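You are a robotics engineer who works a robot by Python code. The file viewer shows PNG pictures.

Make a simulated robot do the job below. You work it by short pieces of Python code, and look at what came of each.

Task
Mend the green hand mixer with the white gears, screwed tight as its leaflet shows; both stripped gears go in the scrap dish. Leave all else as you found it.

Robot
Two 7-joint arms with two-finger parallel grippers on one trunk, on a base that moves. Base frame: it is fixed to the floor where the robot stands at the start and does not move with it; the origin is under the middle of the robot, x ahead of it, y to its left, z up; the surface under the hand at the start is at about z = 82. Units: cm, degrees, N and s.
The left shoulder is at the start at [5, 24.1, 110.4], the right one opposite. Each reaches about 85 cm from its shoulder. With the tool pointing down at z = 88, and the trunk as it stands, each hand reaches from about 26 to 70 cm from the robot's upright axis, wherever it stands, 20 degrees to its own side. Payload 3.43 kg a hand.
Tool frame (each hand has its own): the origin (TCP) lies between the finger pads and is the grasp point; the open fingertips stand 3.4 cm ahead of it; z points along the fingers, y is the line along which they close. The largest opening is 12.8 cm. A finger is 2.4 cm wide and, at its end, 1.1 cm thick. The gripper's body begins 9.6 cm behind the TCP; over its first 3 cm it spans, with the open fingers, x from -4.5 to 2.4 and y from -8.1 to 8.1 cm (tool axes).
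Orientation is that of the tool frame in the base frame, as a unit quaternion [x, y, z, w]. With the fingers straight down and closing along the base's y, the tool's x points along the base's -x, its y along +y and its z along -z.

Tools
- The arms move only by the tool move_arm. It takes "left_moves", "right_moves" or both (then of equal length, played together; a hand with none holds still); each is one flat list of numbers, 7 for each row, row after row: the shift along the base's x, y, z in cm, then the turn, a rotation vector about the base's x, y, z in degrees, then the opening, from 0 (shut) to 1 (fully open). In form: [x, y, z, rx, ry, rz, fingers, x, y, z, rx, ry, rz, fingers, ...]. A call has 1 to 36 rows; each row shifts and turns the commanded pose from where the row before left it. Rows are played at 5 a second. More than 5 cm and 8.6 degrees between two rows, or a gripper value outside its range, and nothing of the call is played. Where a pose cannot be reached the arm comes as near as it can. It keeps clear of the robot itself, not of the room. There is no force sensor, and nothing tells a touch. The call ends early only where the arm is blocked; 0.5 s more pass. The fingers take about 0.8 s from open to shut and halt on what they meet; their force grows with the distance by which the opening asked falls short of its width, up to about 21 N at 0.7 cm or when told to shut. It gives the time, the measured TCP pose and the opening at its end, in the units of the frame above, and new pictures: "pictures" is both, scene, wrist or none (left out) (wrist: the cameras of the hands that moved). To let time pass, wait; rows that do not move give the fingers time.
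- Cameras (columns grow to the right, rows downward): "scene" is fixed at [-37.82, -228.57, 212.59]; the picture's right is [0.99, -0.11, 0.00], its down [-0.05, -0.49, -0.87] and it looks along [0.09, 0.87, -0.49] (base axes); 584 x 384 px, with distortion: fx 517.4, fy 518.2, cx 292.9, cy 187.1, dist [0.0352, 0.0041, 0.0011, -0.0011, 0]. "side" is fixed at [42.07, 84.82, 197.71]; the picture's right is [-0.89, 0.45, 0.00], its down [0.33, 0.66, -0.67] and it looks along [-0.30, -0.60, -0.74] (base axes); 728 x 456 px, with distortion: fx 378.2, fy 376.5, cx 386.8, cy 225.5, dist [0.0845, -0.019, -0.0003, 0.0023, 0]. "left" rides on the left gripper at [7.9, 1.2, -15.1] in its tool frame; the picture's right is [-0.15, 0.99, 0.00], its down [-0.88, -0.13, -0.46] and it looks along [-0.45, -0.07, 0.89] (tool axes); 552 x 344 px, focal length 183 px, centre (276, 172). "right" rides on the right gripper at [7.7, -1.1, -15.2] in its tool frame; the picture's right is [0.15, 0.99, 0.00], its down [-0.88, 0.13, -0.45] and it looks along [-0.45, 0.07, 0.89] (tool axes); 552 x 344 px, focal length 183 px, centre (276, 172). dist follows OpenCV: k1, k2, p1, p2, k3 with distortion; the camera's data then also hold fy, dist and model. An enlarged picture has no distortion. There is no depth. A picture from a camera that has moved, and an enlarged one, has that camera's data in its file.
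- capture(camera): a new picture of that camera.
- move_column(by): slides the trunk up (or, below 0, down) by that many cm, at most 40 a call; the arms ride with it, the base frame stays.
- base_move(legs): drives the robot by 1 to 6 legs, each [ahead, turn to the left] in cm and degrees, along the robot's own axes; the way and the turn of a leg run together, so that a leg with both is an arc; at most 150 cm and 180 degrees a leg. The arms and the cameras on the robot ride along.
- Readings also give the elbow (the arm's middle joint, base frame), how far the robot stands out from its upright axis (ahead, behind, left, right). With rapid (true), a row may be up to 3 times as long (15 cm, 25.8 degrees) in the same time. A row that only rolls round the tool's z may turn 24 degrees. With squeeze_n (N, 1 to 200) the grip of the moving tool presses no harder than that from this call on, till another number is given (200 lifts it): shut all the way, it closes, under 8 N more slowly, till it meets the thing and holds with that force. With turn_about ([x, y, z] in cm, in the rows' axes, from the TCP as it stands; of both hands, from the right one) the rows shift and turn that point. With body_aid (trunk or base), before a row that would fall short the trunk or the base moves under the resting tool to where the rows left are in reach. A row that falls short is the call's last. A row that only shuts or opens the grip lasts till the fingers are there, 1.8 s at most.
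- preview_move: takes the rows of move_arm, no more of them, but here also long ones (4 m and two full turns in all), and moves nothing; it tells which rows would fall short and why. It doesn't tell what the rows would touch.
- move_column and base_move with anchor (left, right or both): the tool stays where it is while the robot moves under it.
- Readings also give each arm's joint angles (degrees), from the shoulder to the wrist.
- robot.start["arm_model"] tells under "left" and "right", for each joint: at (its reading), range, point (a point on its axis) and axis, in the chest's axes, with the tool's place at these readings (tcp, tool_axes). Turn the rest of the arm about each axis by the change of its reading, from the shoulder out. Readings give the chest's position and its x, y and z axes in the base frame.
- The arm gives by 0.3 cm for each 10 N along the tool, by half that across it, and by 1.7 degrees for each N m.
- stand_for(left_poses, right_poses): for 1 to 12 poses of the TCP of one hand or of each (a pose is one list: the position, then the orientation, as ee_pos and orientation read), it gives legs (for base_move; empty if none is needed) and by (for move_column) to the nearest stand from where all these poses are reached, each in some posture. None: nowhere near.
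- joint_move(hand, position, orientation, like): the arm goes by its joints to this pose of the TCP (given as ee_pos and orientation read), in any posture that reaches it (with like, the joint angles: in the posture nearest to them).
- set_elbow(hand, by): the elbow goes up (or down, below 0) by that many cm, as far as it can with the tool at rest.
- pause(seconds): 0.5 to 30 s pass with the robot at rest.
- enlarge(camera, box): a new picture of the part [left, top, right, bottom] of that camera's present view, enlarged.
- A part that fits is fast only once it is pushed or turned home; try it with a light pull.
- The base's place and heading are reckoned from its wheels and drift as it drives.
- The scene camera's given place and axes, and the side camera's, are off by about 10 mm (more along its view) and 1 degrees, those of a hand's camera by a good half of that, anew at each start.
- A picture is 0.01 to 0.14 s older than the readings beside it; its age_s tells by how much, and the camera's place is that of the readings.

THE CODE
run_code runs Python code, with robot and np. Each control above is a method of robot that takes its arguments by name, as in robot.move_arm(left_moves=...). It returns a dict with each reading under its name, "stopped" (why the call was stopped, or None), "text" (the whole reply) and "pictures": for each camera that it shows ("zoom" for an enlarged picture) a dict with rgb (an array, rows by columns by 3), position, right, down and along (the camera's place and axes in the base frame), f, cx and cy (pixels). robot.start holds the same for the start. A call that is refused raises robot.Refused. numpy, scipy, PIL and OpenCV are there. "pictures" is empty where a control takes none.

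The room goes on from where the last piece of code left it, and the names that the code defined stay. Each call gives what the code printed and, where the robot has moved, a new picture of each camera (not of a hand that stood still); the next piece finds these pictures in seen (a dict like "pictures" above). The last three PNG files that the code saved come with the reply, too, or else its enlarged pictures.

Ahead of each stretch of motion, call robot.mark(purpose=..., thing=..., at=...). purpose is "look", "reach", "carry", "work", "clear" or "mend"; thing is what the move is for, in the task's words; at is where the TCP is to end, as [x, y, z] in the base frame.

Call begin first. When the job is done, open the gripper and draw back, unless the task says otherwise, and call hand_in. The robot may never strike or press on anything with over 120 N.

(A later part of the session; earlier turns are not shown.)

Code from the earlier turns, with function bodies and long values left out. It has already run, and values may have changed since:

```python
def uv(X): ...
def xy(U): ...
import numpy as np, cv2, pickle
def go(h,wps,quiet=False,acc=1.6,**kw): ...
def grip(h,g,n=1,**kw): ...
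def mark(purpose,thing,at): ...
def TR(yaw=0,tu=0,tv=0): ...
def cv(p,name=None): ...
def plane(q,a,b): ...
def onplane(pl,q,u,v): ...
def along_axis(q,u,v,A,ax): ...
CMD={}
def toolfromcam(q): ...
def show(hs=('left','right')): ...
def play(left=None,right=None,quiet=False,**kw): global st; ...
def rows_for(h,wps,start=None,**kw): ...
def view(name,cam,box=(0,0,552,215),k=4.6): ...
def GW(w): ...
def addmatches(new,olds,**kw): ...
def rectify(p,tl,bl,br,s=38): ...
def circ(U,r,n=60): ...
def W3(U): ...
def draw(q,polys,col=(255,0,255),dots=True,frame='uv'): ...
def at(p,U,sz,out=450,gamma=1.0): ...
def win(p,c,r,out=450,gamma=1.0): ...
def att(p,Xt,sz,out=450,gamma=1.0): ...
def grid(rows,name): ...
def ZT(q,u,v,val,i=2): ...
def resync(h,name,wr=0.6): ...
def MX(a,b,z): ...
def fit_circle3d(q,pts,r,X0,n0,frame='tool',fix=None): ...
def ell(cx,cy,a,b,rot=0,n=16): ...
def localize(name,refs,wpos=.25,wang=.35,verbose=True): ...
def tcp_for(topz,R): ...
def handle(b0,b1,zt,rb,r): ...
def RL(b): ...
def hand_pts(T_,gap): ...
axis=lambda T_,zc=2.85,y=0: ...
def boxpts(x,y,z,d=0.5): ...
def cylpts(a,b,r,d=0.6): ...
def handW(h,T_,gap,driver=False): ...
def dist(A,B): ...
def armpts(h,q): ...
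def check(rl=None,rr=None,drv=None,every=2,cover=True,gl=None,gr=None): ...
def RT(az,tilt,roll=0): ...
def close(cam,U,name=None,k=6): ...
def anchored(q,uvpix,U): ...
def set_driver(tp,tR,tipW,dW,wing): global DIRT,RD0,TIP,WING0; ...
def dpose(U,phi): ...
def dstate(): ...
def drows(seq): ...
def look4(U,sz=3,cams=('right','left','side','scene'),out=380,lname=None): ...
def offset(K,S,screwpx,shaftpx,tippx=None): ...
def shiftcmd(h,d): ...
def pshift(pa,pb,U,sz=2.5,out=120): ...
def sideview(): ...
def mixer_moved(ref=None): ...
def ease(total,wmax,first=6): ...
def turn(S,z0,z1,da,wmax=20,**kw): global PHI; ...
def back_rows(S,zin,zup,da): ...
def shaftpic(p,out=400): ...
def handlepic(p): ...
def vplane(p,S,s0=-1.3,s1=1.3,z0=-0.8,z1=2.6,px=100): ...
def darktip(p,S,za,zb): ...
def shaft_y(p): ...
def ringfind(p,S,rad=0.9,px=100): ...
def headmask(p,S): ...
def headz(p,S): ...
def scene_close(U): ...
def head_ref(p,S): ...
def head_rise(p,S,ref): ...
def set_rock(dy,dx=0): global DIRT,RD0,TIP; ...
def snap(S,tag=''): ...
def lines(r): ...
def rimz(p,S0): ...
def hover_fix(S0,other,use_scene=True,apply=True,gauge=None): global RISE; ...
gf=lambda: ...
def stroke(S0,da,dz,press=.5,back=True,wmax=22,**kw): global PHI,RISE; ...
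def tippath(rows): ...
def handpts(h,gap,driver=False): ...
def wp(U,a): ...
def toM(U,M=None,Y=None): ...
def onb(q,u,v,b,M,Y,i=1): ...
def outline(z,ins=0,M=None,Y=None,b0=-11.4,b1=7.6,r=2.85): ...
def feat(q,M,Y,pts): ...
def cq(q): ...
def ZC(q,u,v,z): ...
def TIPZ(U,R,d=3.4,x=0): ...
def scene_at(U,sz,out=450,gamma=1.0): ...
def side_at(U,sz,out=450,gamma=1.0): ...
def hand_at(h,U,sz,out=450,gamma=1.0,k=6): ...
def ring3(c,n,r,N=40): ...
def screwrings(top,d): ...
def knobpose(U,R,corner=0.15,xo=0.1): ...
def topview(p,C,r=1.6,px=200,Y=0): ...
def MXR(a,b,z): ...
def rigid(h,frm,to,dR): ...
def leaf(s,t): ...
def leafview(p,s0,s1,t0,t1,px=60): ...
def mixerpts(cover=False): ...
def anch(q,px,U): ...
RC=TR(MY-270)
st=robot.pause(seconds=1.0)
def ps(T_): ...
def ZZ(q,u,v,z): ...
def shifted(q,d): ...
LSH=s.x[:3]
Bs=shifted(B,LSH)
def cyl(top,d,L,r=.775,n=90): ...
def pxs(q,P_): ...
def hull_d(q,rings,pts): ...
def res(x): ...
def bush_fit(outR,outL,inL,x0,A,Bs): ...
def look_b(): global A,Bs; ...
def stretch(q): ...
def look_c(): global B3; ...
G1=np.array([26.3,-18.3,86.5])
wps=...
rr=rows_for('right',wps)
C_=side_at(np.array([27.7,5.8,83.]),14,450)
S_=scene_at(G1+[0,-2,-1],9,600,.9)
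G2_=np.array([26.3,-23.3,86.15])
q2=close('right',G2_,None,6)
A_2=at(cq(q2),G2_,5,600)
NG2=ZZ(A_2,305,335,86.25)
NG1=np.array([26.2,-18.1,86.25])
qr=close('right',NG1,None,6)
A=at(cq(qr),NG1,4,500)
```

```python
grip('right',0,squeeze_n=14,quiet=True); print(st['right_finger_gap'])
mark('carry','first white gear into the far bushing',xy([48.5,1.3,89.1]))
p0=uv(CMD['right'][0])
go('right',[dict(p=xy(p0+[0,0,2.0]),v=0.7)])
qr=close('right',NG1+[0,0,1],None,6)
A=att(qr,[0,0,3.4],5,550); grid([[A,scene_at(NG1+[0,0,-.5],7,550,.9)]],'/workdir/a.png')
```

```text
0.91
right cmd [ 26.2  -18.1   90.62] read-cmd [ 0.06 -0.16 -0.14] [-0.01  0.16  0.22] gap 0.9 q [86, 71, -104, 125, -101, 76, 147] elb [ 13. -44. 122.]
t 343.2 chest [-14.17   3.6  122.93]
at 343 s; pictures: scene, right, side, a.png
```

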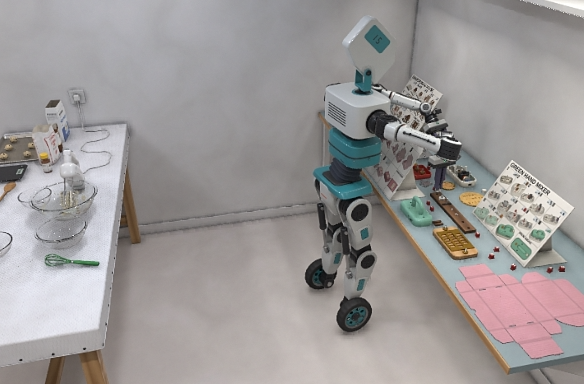

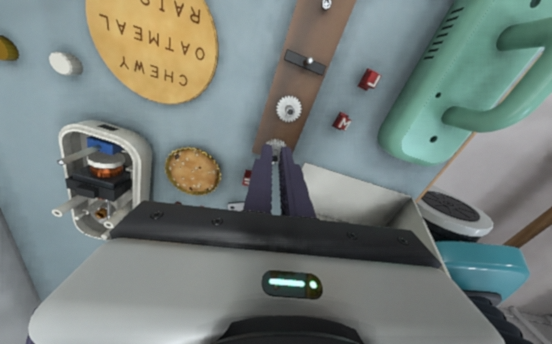

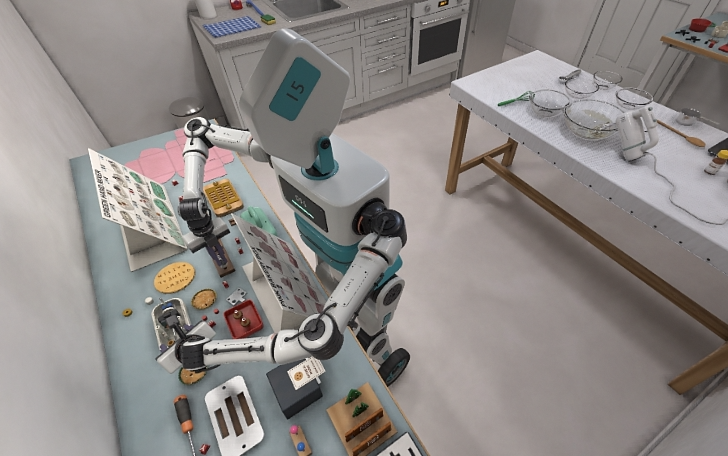

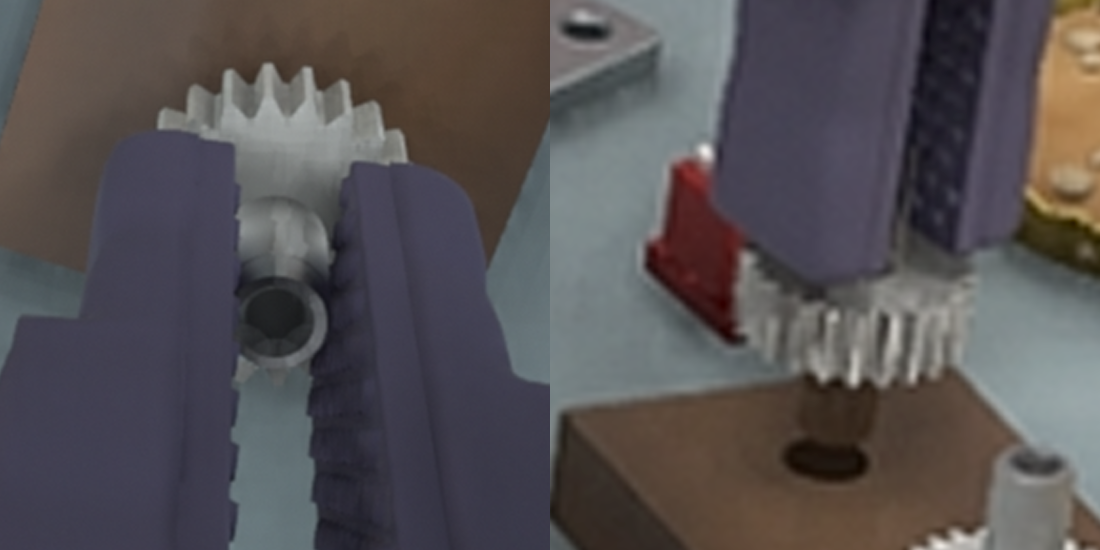

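```python
print('shaft top in tool',ZT(A,275,318,2.37),'disc',ZT(A,274,243,4.27))
FS=np.array([48.47,1.3,83.9])
wps=[dict(p=xy([27.5,-16.5,94.2]),v=3,b=2),dict(p=xy([37,-3.5,95.4]),R=TR(-262),b=3),dict(p=xy([43,0.8,95.5]),R=RC,b=2),dict(p=xy([FS[0],FS[1],95.0]),b=1.0),dict(p=xy([FS[0],FS[1],92.2]),v=1.3)]
rr=rows_for('right',wps); check(None,rr,every=2,cover=False,gr=.9)
play(right=rr)
def look_g(U,sz=5):
    global A,Bs,S_
    A=at(cq(close('right',U,None,6)),U,sz,600,.8); Bs=at(shifted(cq(close('left',U,None,6)),LSH),U,sz,600,.8); S_=scene_at(U+[0,0,.8],sz+1,500,.8)
    grid([[A,Bs,S_]],'/workdir/a.png')
look_g(FS+[0,0,.5])
```

```text
shaft top in tool [ 0.02 -0.01  2.37] disc [-0.03  0.    4.27]
0 L [44.  9. 96.] R [ 27. -18.  92.] L-R 21.9 leaflets 9.1 4.2 mixer 7.3 14.5 q7 123 148
2 L [44.  9. 96.] R [ 30. -14.  94.] L-R 18.6 leaflets 9.1 6.1 mixer 7.3 12.1 q7 123 151
4 L [44.  9. 96.] R [34. -7. 95.] L-R 11.6 leaflets 9.1 10.9 mixer 7.3 8.4 q7 123 152
6 L [44.  9. 96.] R [40. -1. 95.] L-R 5.0 leaflets 9.1 11.6 mixer 7.3 3.8 q7 123 151
8 L [44.  9. 96.] R [47.  1. 95.] L-R 3.7 leaflets 9.1 9.4 mixer 7.3 3.9 q7 123 141
10 L [44.  9. 96.] R [48.  1. 93.] L-R 4.7 leaflets 9.1 8.3 mixer 7.3 2.5 q7 123 137
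11 L [44.  9. 96.] R [48.  1. 92.] L-R 4.7 leaflets 9.1 7.9 mixer 7.3 2.2 q7 123 137
right cmd [48.47  1.3  92.2 ] read-cmd [ 0.15  0.05 -0.11] [ 0.16 -0.01  0.26] gap 0.9 q [85, 16, -97, 50, -88, 81, 136] elb [ 27. -19. 120.]
t 346.1 chest [-14.36   3.71 123.09]
at 346 s; pictures: scene, right, side, a.png
```

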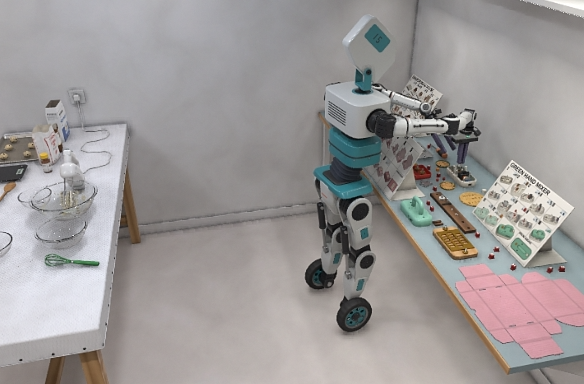

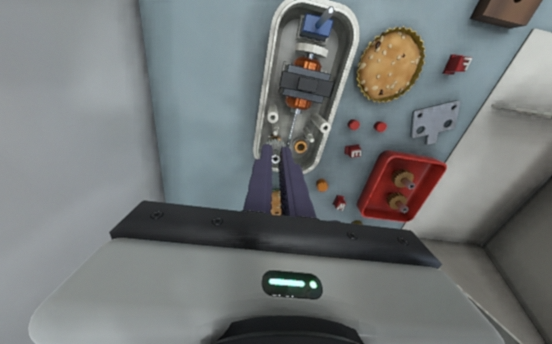

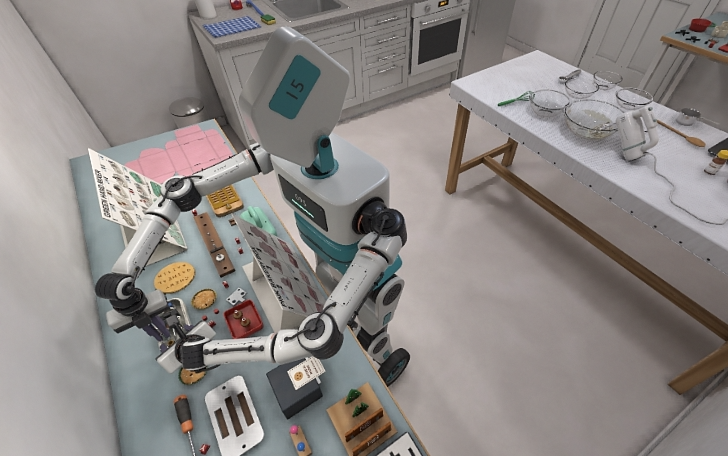

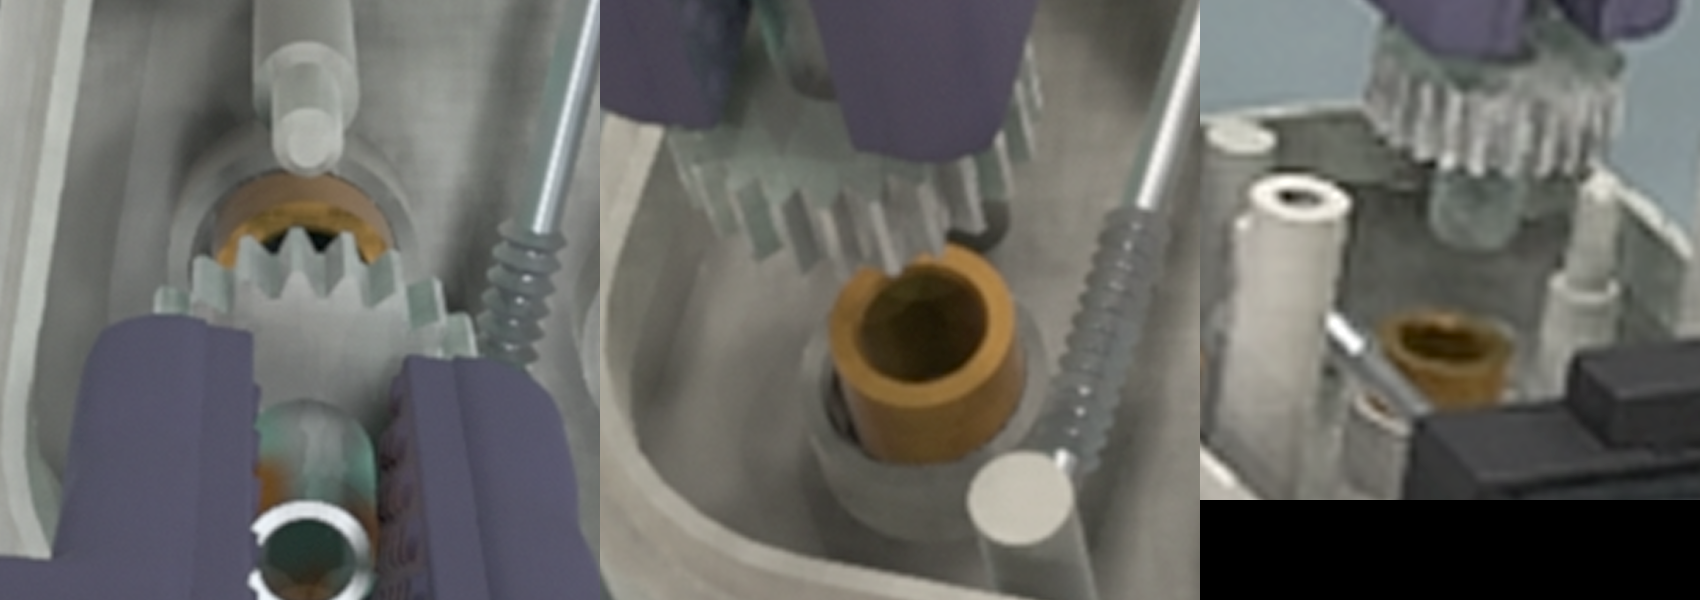

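```python
print('bush R',ZZ(A,304,279,83.9),'seat',ZZ(A,295,250,83.05),'pin',ZZ(A,308,138,87.1),'shaft',ZZ(A,310,558,89.83))
print('bush L',ZZ(Bs,323,325,83.9),'tab',ZZ(Bs,422,498,85.87))
def scene_off(S_,pa,za,pb,zb):
    o=uv(cv(S_)['position']); a=ZZ(S_,*pa,za); d=a[:2]-o[:2]; d/=np.linalg.norm(d); n=np.array([d[1],-d[0]]); b=ZZ(S_,*pb,zb); return n,(a-b)[:2]@n,(a-b)[:2]@d
print(scene_off(S_,(274,228),85.4,(247,335),83.9))
A=draw(A,[circ(ZZ(A,304,279,83.9),.79),circ(ZZ(A,304,279,83.9),.56)])
qq=at(cq(close('right',MX(.3,3.5,85),None,6)),MX(.3,3.5,85),8,800,.8)
ql=close('left',FS+[0,0,3],None,6); B4=at(shifted(cq(ql),LSH),FS+[0,0,3],9,800,.8)
grid([[A,qq,B4]],'/workdir/a.png')
```

```text
bush R [48.44  1.28 83.9 ] seat [48.5   1.3  83.05] pin [48.78 -0.8  87.1 ] shaft [48.45  1.28 89.83]
bush L [48.37  1.22 83.9 ] tab [46.63  3.65 85.87]
(array([ 0.85, -0.53]), np.float64(0.0920299306665206), np.float64(-0.0779321278616991))
at 346 s; pictures: none, as the robot has not moved
```

```python
go('right',[dict(p=xy([48.44,1.28,90.95]),v=0.8)])
look_g(FS+[0,0,.5])
```

```text
right cmd [48.44  1.28 90.95] read-cmd [ 0.04 -0.05 -0.05] [0.25 0.07 0.26] gap 0.9 q [84, 16, -97, 50, -89, 80, 136] elb [ 27. -19. 120.]
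t 347.5 chest [-14.36   3.71 123.09]
at 348 s; pictures: scene, right, side, a.png
```

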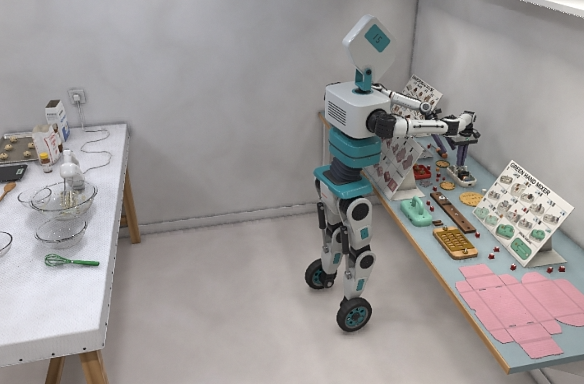

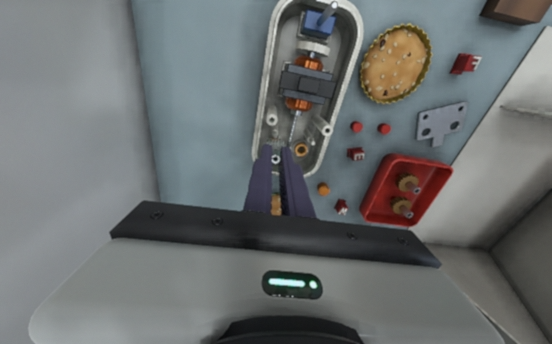

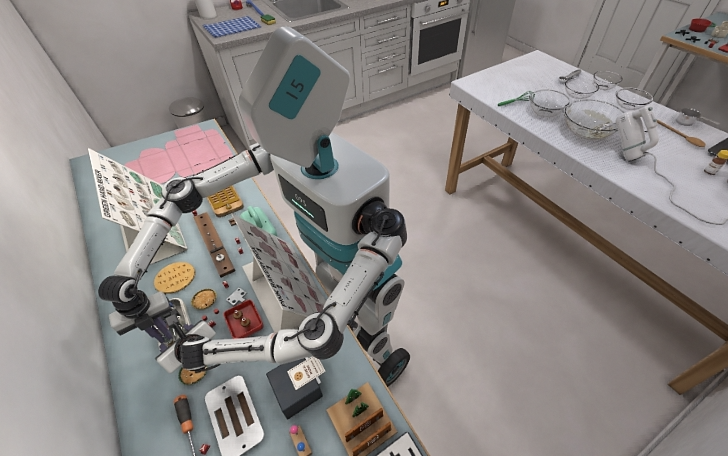

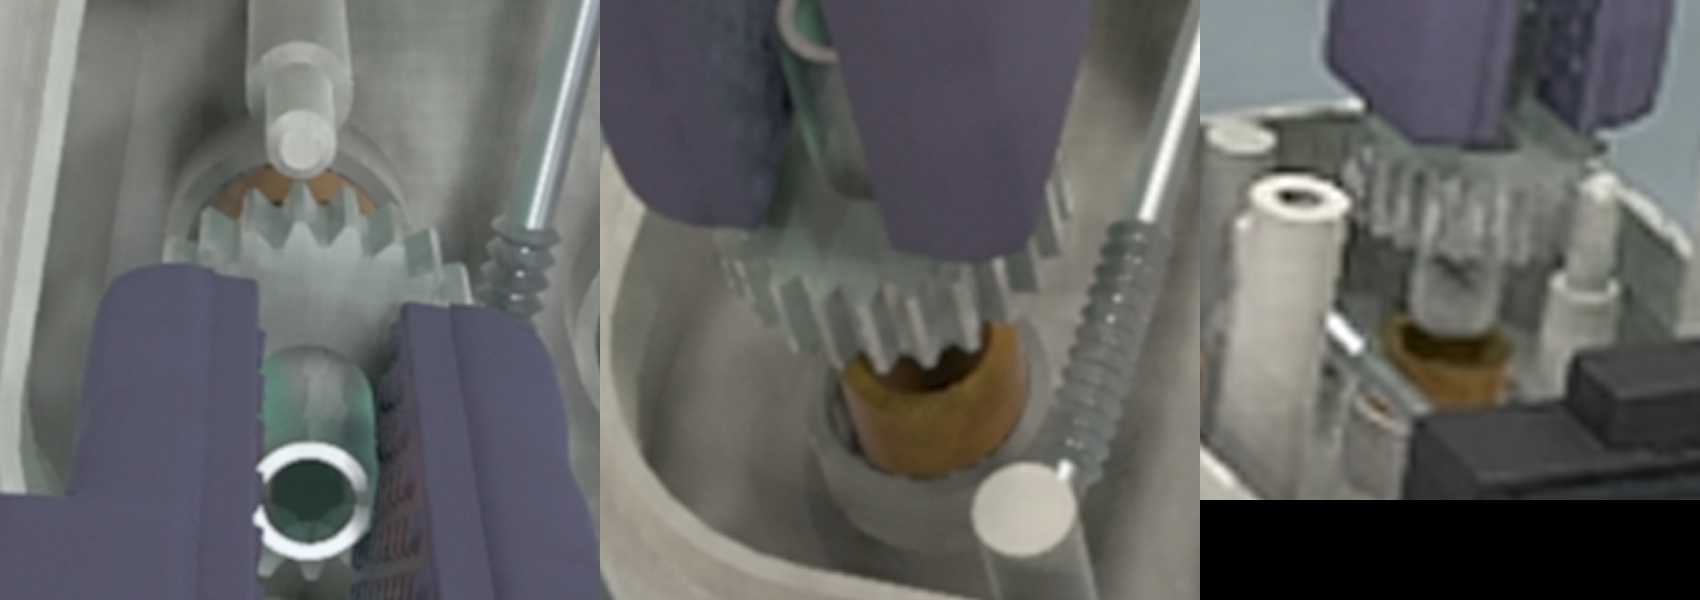

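```python
print('R pin',ZZ(A,300,143,87.1),'seat',ZZ(A,288,250,83.05),'shaft',ZZ(A,316,502,88.58),'disc front tooth',ZZ(A,305,218,86.68), 'back',ZZ(A,310,582,86.68))
print('L bush',ZZ(Bs,327,338,83.9),'shaft',ZZ(Bs,232,14,88.53),'tab',ZZ(Bs,426,509,85.87))
print(scene_off(S_,(254,318),84.15,(247,335),83.9))
S2=scene_at(FS+[0,0,.4],3,600,.8); grid([[S2]],'/workdir/b.png')
```

```text
R pin [48.83 -0.81 87.1 ] seat [48.56  1.33 83.05] shaft [48.39  1.3  88.58] disc front tooth [48.68 -0.13 86.68] back [48.16  2.79 86.68]
L bush [48.3   1.34 83.9 ] shaft [48.32  1.35 88.53] tab [46.57  3.74 85.87]
(array([ 0.85, -0.53]), np.float64(0.04533476606410138), np.float64(-0.02412570093535007))
at 348 s; pictures: b.png
```

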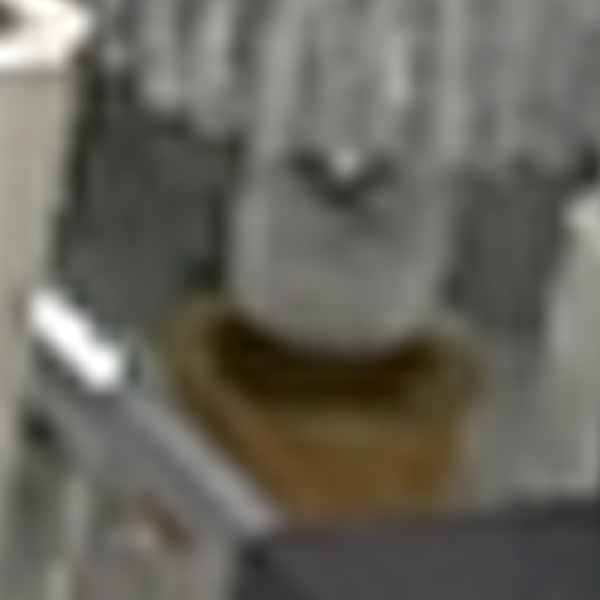

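```python
go('right',[dict(p=xy([48.46,1.3,90.2]),v=0.4,b=.2),dict(p=xy([48.5,1.3,89.3]),v=0.5)])
look_g(FS+[0,0,.5])
```

```text
right cmd [48.5  1.3 89.3] read-cmd [-0.   -0.07 -0.03] [0.17 0.15 0.33] gap 0.9 q [82, 15, -97, 48, -89, 78, 135] elb [ 27. -18. 119.]
t 348.7 chest [-14.35   3.72 123.09]
at 349 s; pictures: scene, right, side, a.png
```

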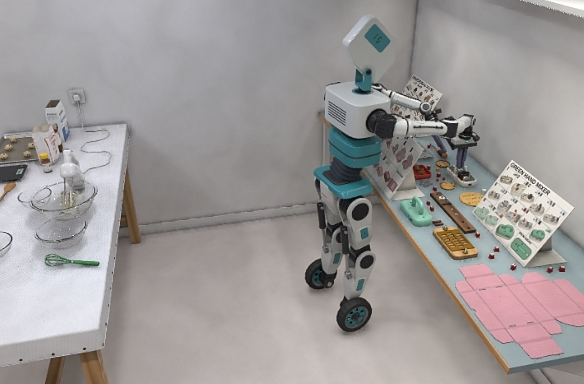

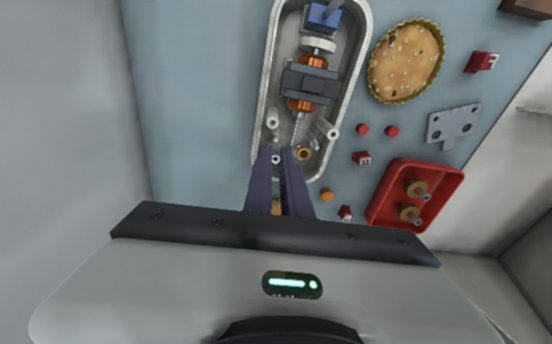

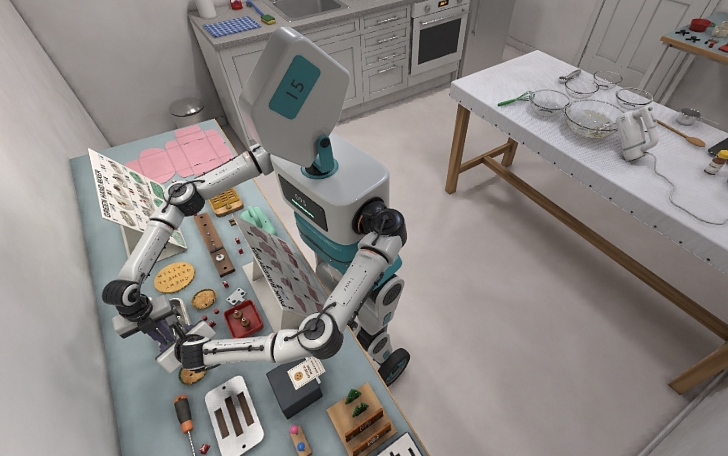

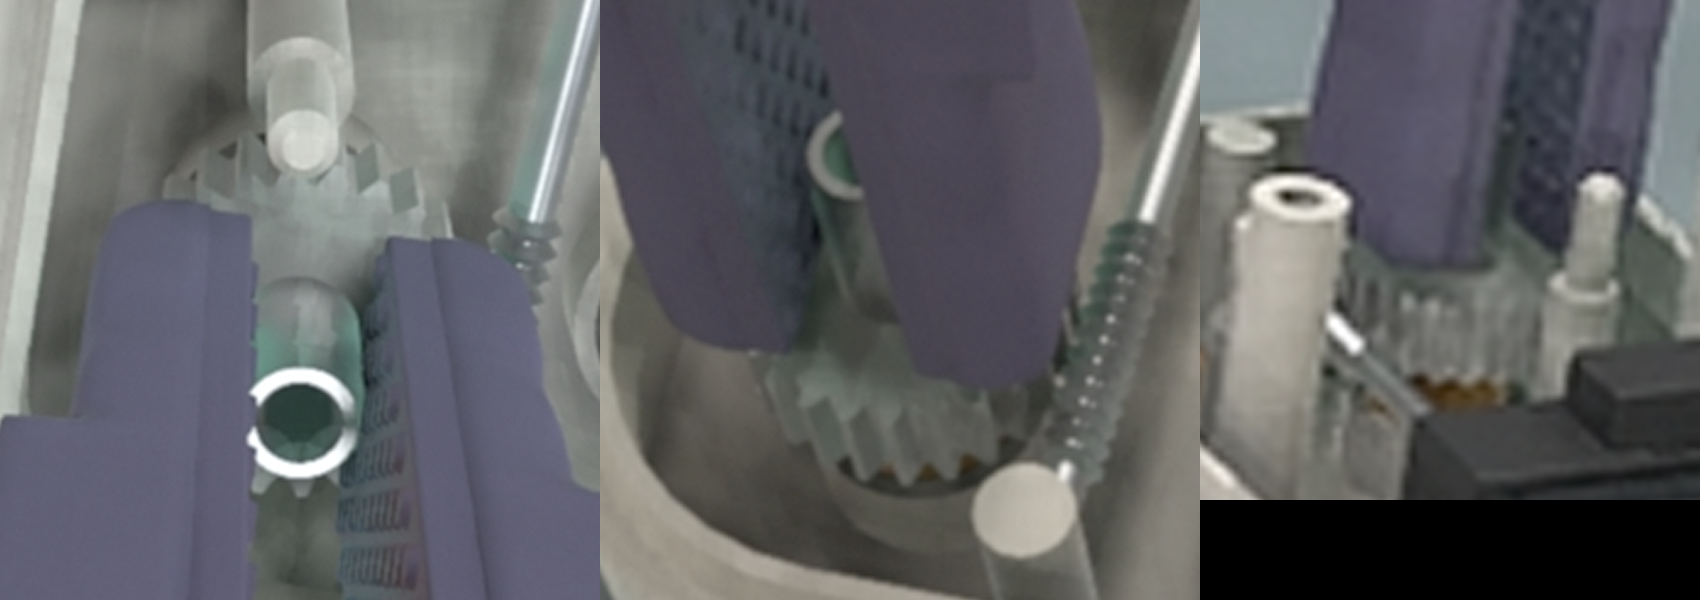

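```python
mark('work','press the first white gear home',xy([48.5,1.3,88.85]))
go('right',[dict(p=xy([48.5,1.3,88.85]),v=0.25)])
q=close('right',FS+[0,0,2],None,6); A=att(q,[0,0,3.4],5,550); print(ZT(A,275,318,2.37))
Bs=at(shifted(cq(close('left',FS,None,6)),LSH),FS+[0,0,.5],5,600,.8)
grid([[A,Bs]],'/workdir/b.png')
```

```text
right cmd [48.5   1.3  88.85] read-cmd [ 0.08 -0.06  0.2 ] [ 0.24 -0.09  0.26] gap 0.9 q [82, 15, -97, 47, -89, 78, 134] elb [ 27. -18. 119.]
t 349.2 chest [-14.41   3.71 123.11] 
[ 0.02 -0.01  2.37]
at 349 s; pictures: scene, side, b.png
```

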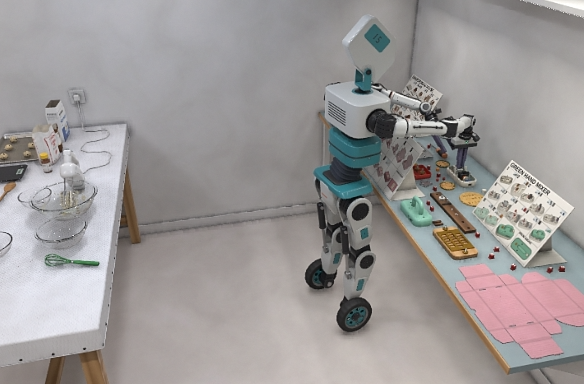

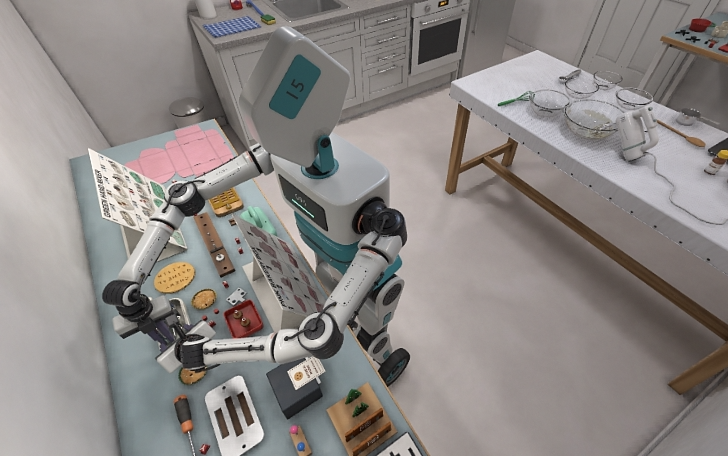

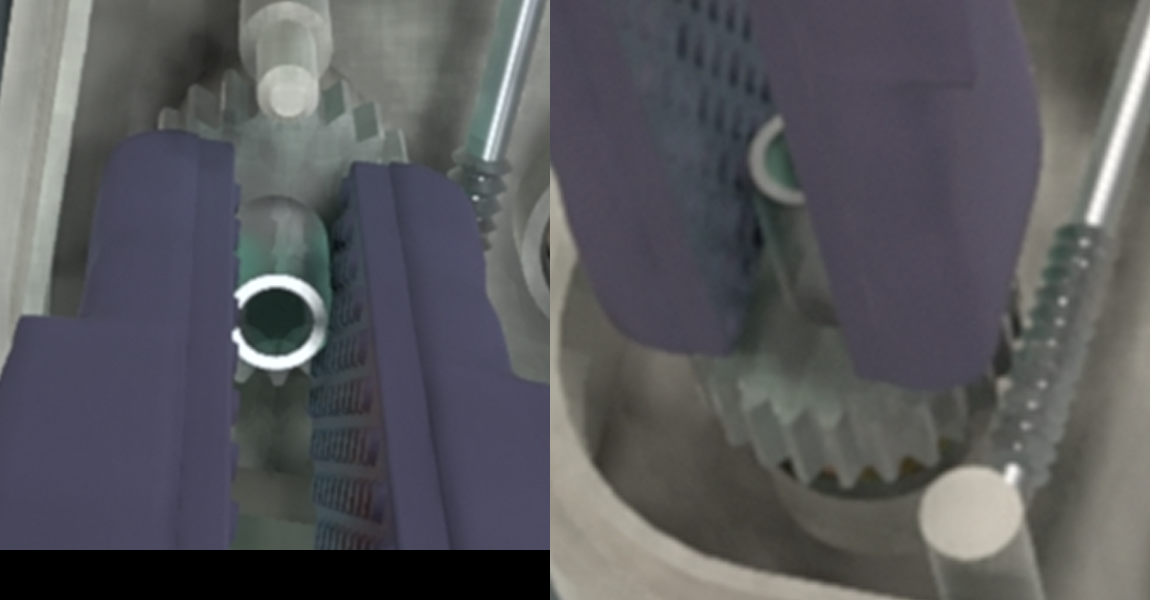

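```python
mark('clear','first white gear',xy([48.5,1.3,93]))
play(right=[np.r_[0,0,.22,0,0,0,0],np.r_[0,0,0,0,0,0,GW(1.75)]],quiet=True)
wps=[dict(p=xy([48.5,1.3,93.0]),v=1.8,b=1.0),dict(p=xy([41,-0.5,94.2]),b=3),dict(p=xy([27.5,-21,93.2]),R=TR(-262),b=2),dict(p=xy([26.15,-23.05,91.0]),v=1.6)]
rr=rows_for('right',wps); check(None,rr,every=3,cover=False)
mark('reach','second white gear',xy([26.15,-23.05,88.6]))
play(right=rr)
qr=close('right',NG2,None,6); A=at(cq(qr),NG2,4,500)
Bs=at(shifted(cq(close('left',MX(0,3.5,85),None,6)),LSH),MX(0.3,3.5,85),9,700,.8)
grid([[draw(A,[circ(NG2,.42)]),Bs]],'/workdir/a.png')
```

```text
0 L [44.  9. 96.] R [48.  1. 90.] L-R 4.5 leaflets 9.1 7.1 mixer 7.3 1.5 q7 123 135
3 L [44.  9. 96.] R [43.  0. 94.] L-R 3.6 leaflets 9.1 10.0 mixer 7.3 2.2 q7 123 148
6 L [44.  9. 96.] R [36. -9. 94.] L-R 12.7 leaflets 9.1 12.3 mixer 7.3 6.6 q7 123 153
9 L [44.  9. 96.] R [ 29. -19.  93.] L-R 23.1 leaflets 9.1 5.7 mixer 7.3 12.7 q7 123 145
12 L [44.  9. 96.] R [ 26. -23.  91.] L-R 26.8 leaflets 9.1 6.8 mixer 7.3 16.0 q7 123 140
right cmd [ 26.15 -23.05  91.  ] read-cmd [ 0.17 -0.14 -0.12] [0.16 0.16 0.09] gap 1.68 q [84, 80, -101, 124, -101, 76, 140] elb [  9. -47. 122.]
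t 353.2 chest [-14.36   3.72 123.09]
at 353 s; pictures: scene, right, side, a.png
```

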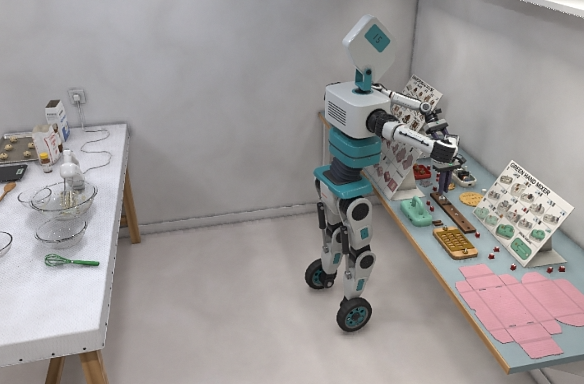

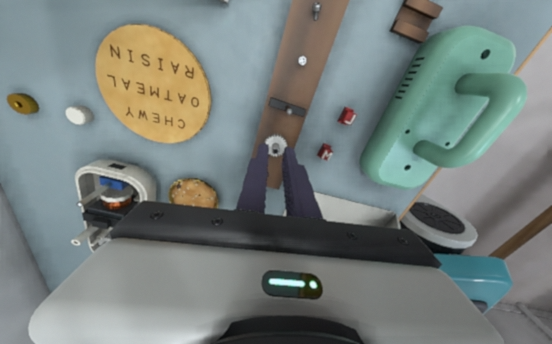

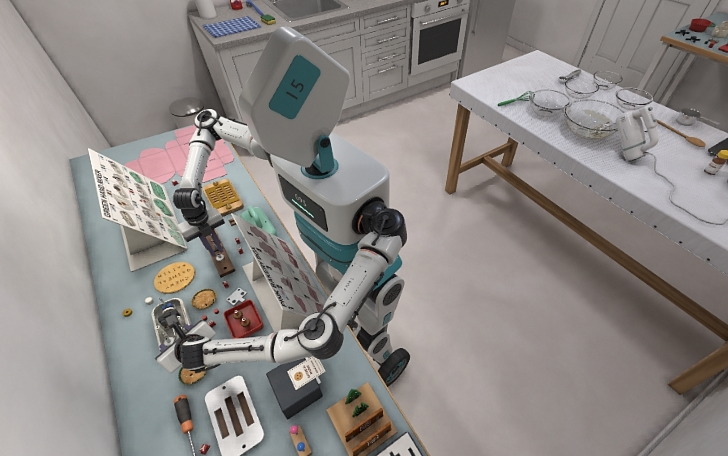

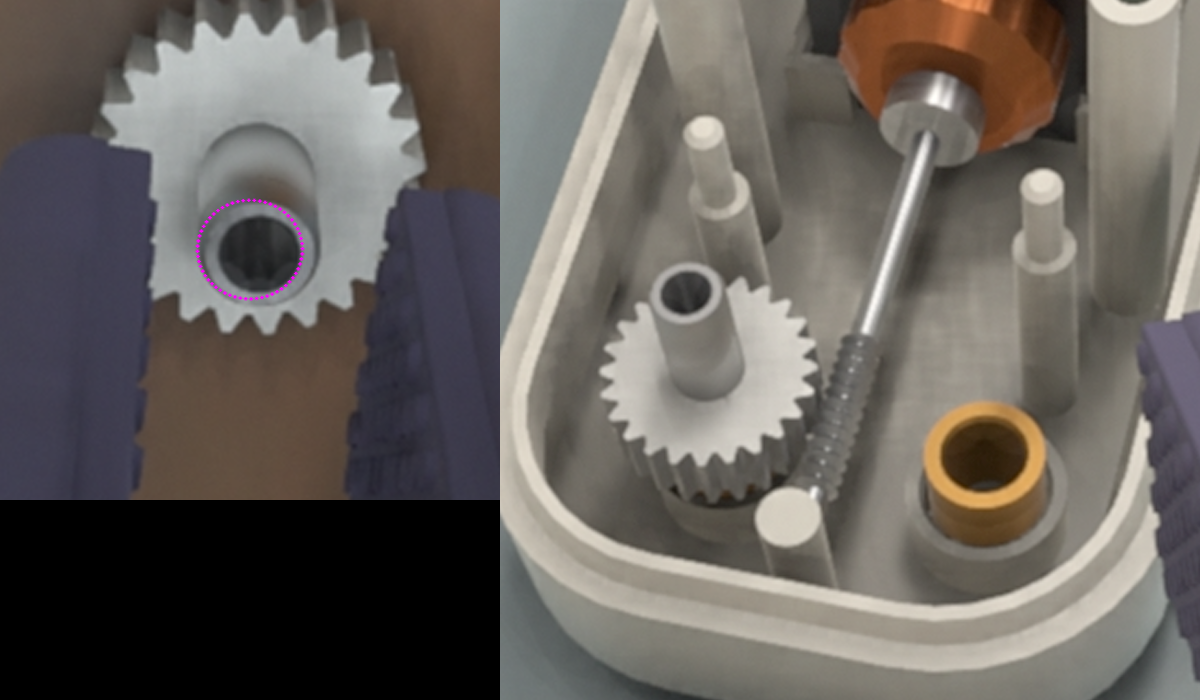

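```python
g=ZZ(A,261,252,86.25); print(g)
go('right',[dict(p=xy([g[0]-.04,g[1],88.62]),v=1.2)])
grip('right',0,quiet=True); print(st['right_finger_gap'])
assert 0.8<st['right_finger_gap']<1.0
NS=np.array([44.8,1.36,83.9])
mark('carry','second white gear into the near bushing',xy([NS[0],NS[1],89.1]))
p0=uv(CMD['right'][0])
wps=[dict(p=xy(p0+[0,0,2.2]),v=0.8,b=.4),dict(p=xy(p0+[1,2,5.6]),v=3,b=2),dict(p=xy([37,-3.5,95.2]),R=TR(-265),b=3),dict(p=xy([41.5,0.7,95.0]),R=RC,b=1.5),dict(p=xy([NS[0],NS[1],94.6]),b=1.0),dict(p=xy([NS[0],NS[1],92.0]),v=1.3)]
rr=rows_for('right',wps); check(None,rr,every=2,cover=False,gr=.9)
play(right=rr)
q=close('right',NS+[0,0,3],None,6); At=att(q,[0,0,3.4],5,550)
look_g(NS+[0,0,.5]); grid([[At]],'/workdir/b.png')
```

```text
[ 26.08 -23.07  86.25]
right cmd [ 26.04 -23.07  88.62] read-cmd [ 0.11 -0.09 -0.06] [0.24 0.25 0.02] gap 1.68 q [81, 79, -103, 123, -104, 73, 140] elb [ 10. -47. 121.]
t 354.3 chest [-14.36   3.71 123.09] 
0.91
0 L [44.  9. 96.] R [ 26. -23.  89.] L-R 26.6 leaflets 9.1 6.8 mixer 7.3 16.2 q7 123 141
2 L [44.  9. 96.] R [ 26. -23.  91.] L-R 26.7 leaflets 9.1 6.6 mixer 7.3 16.4 q7 123 141
4 L [44.  9. 96.] R [ 28. -19.  94.] L-R 23.5 leaflets 9.1 5.0 mixer 7.3 14.0 q7 123 145
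6 L [44.  9. 96.] R [ 32. -12.  95.] L-R 16.6 leaflets 9.1 9.0 mixer 7.3 9.9 q7 123 152
8 L [44.  9. 96.] R [36. -5. 95.] L-R 8.4 leaflets 9.1 12.7 mixer 7.3 5.9 q7 123 154
10 L [44.  9. 96.] R [42.  1. 95.] L-R 2.8 leaflets 9.1 9.9 mixer 7.3 3.4 q7 123 151
12 L [44.  9. 96.] R [45.  1. 93.] L-R 2.6 leaflets 9.1 8.7 mixer 7.3 2.6 q7 123 145
13 L [44.  9. 96.] R [45.  1. 92.] L-R 2.6 leaflets 9.1 8.3 mixer 7.3 2.3 q7 123 145
right cmd [44.8   1.36 92.  ] read-cmd [ 0.06 -0.05 -0.03] [ 0.32 -0.02 -0.07] gap 0.91 q [86, 22, -97, 65, -90, 80, 145] elb [ 27. -22. 121.]
t 358.5 chest [-14.2    3.65 123.15]
at 359 s; pictures: scene, right, side, a.png, b.png
```

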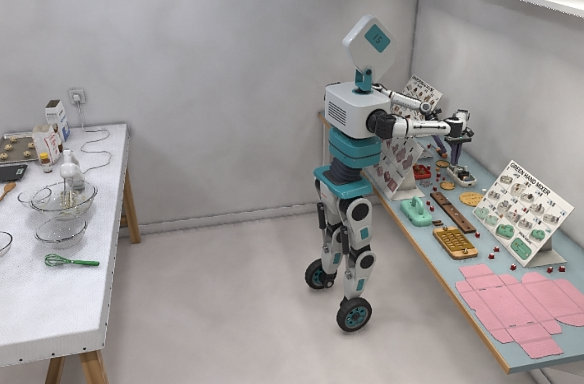

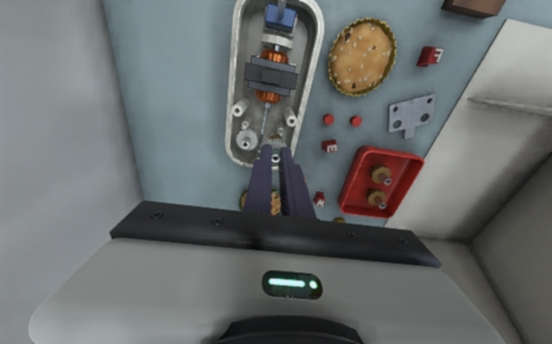

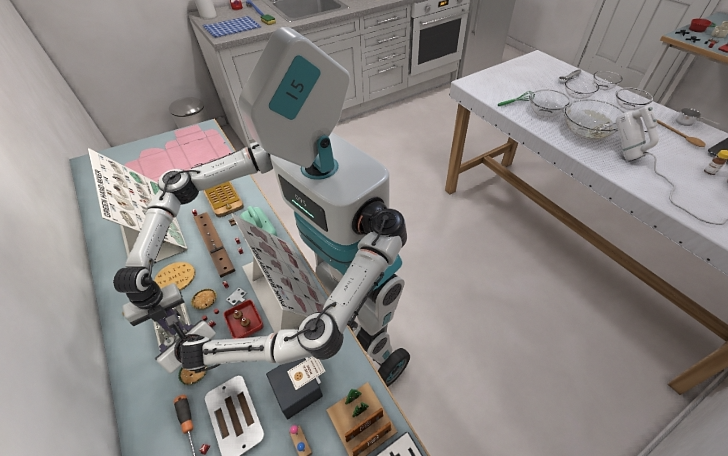

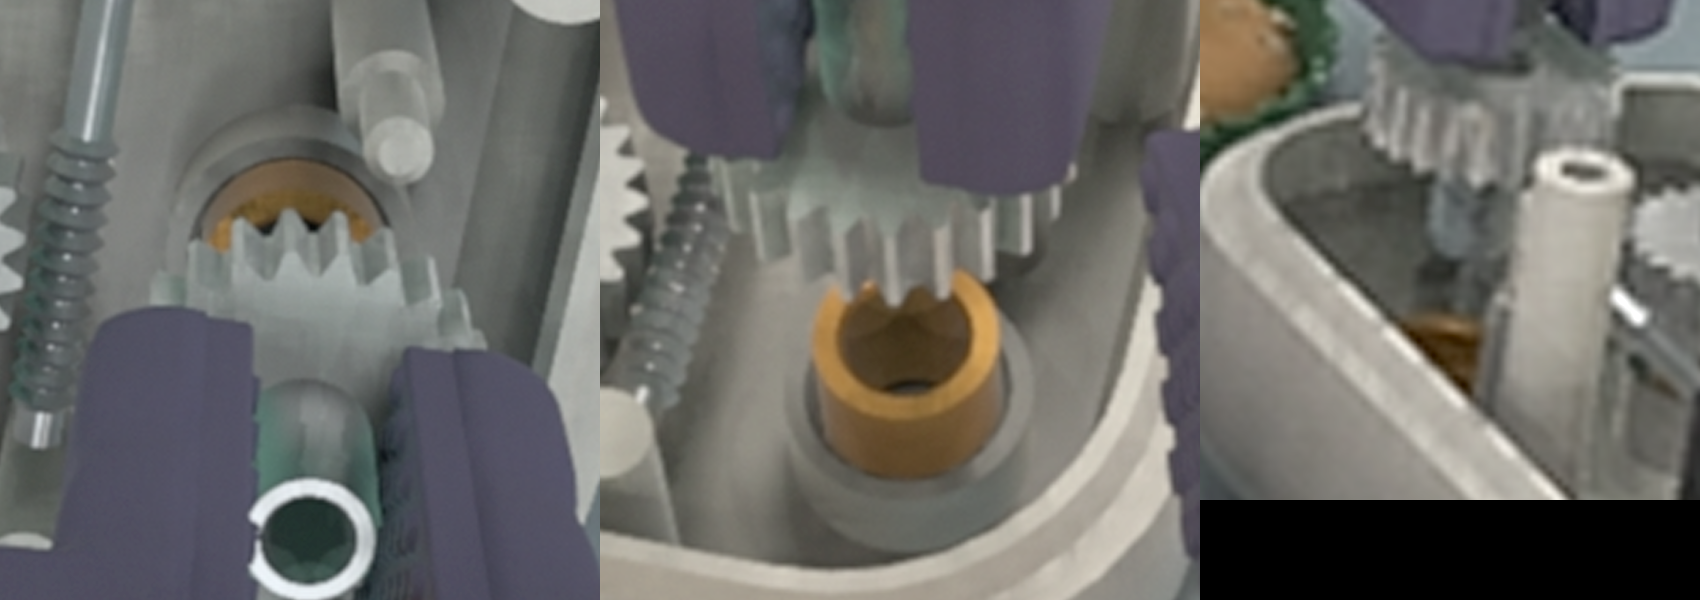

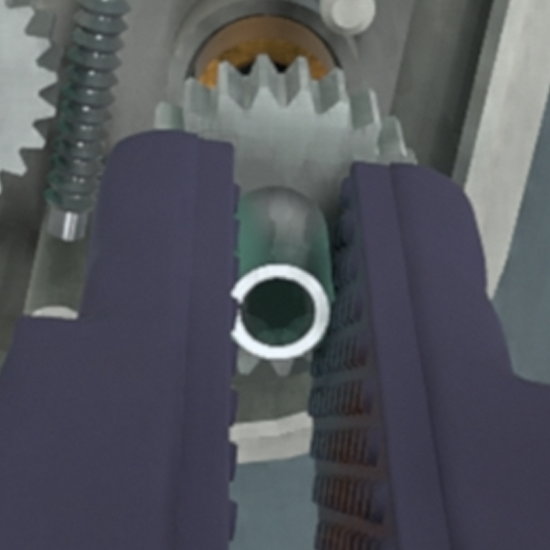

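```python
print('in tool top',ZT(At,279,312,2.37),'disc',ZT(At,273,231,4.27))
b=ZZ(A,294,268,83.9); print('bush R',b,'seat',ZZ(A,291,245,83.05),'pin',ZZ(A,399,150,87.1),'shaft',ZZ(A,311,540,89.63))
print('L bush',ZZ(Bs,306,338,83.9),'shaft base',ZZ(Bs,272,90,87.7))
go('right',[dict(p=xy([b[0]+.02,b[1]+.05,90.95]),v=0.7)])
look_g(NS+[0,0,.5])
```

```text
in tool top [0.08 0.01 2.37] disc [ 0.08 -0.02  4.27]
bush R [44.86  1.26 83.9 ] seat [44.87  1.33 83.05] pin [44.45 -0.77 87.1 ] shaft [44.78  1.28 89.63]
L bush [44.76  1.43 83.9 ] shaft base [44.83  1.47 87.7 ]
right cmd [44.88  1.31 90.95] read-cmd [0.13 0.02 0.04] [ 0.32 -0.02 -0.07] gap 0.91 q [85, 22, -97, 64, -90, 79, 145] elb [ 26. -22. 120.]
t 359.3 chest [-14.21   3.66 123.15]
at 359 s; pictures: scene, right, side, a.png
```

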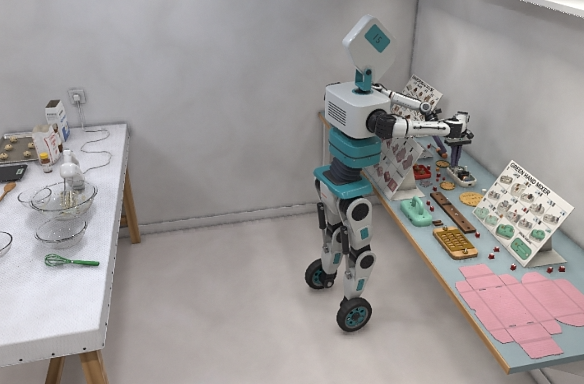

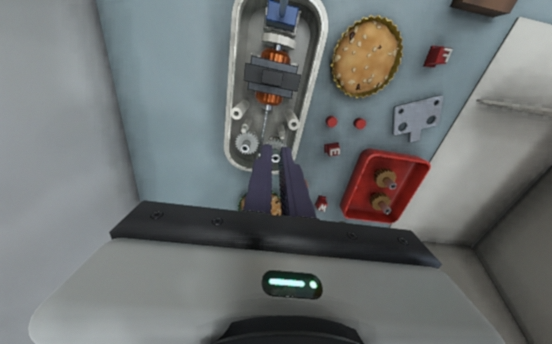

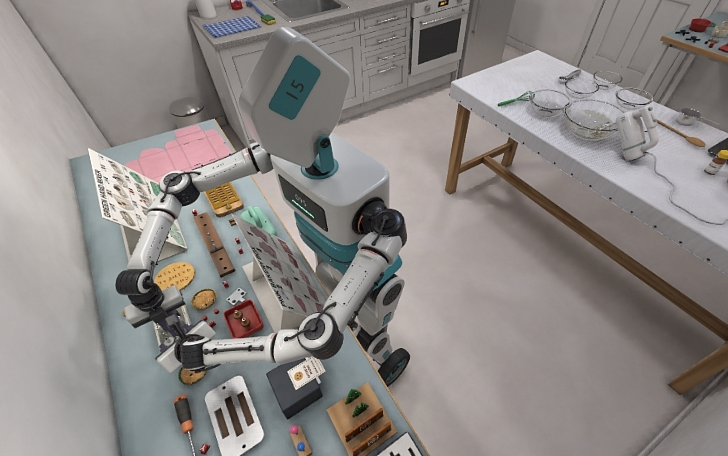

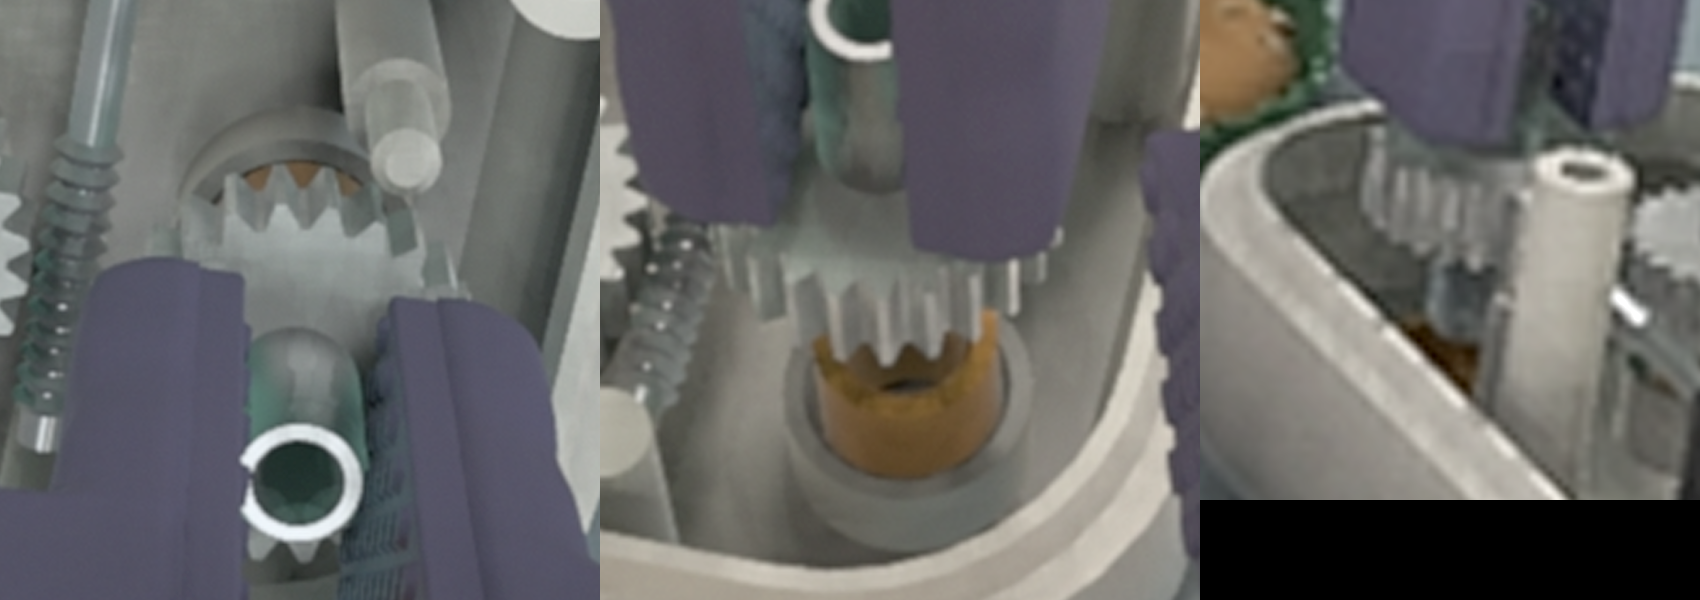

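```python
pin=ZZ(A,406,159,87.1); print('R pin',pin,'bush by pin',pin[:2]+np.array([44.86-44.45,1.26+.77]),'seat',ZZ(A,299,248,83.05),'shaft',ZZ(A,300,482,88.58))
print('L bush',ZZ(Bs,306,338,83.9),'shaft top',ZZ(Bs,268,12,88.62),'base',ZZ(Bs,278,155,86.72))
S2=scene_at(NS+[0,0,.4],3,600,.7); grid([[S2]],'/workdir/c.png')
```

```text
R pin [44.41 -0.76 87.1 ] bush by pin [44.82  1.27] seat [44.79  1.36 83.05] shaft [44.87  1.22 88.58]
L bush [44.76  1.43 83.9 ] shaft top [44.82  1.4  88.62] base [44.85  1.42 86.72]
at 359 s; pictures: c.png
```

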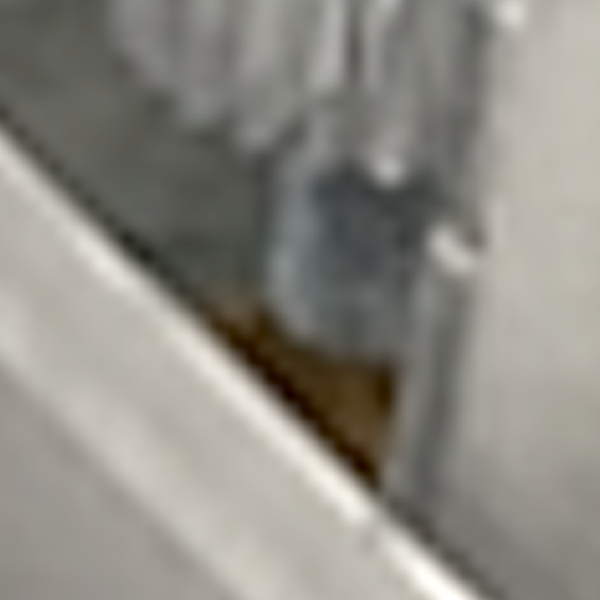

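```python
go('right',[dict(p=xy([44.78,1.38,90.7]),v=0.2,b=.1),dict(p=xy([44.78,1.39,90.2]),v=0.4,b=.2),dict(p=xy([44.78,1.39,89.3]),v=0.5)])
look_g(NS+[0,0,.5])
```

```text
right cmd [44.78  1.39 89.3 ] read-cmd [0.1  0.01 0.06] [ 0.32 -0.02 -0.15] gap 0.91 q [83, 21, -98, 64, -91, 78, 145] elb [ 27. -22. 119.]
t 360.6 chest [-14.2    3.65 123.15]
at 361 s; pictures: scene, right, side, a.png
```

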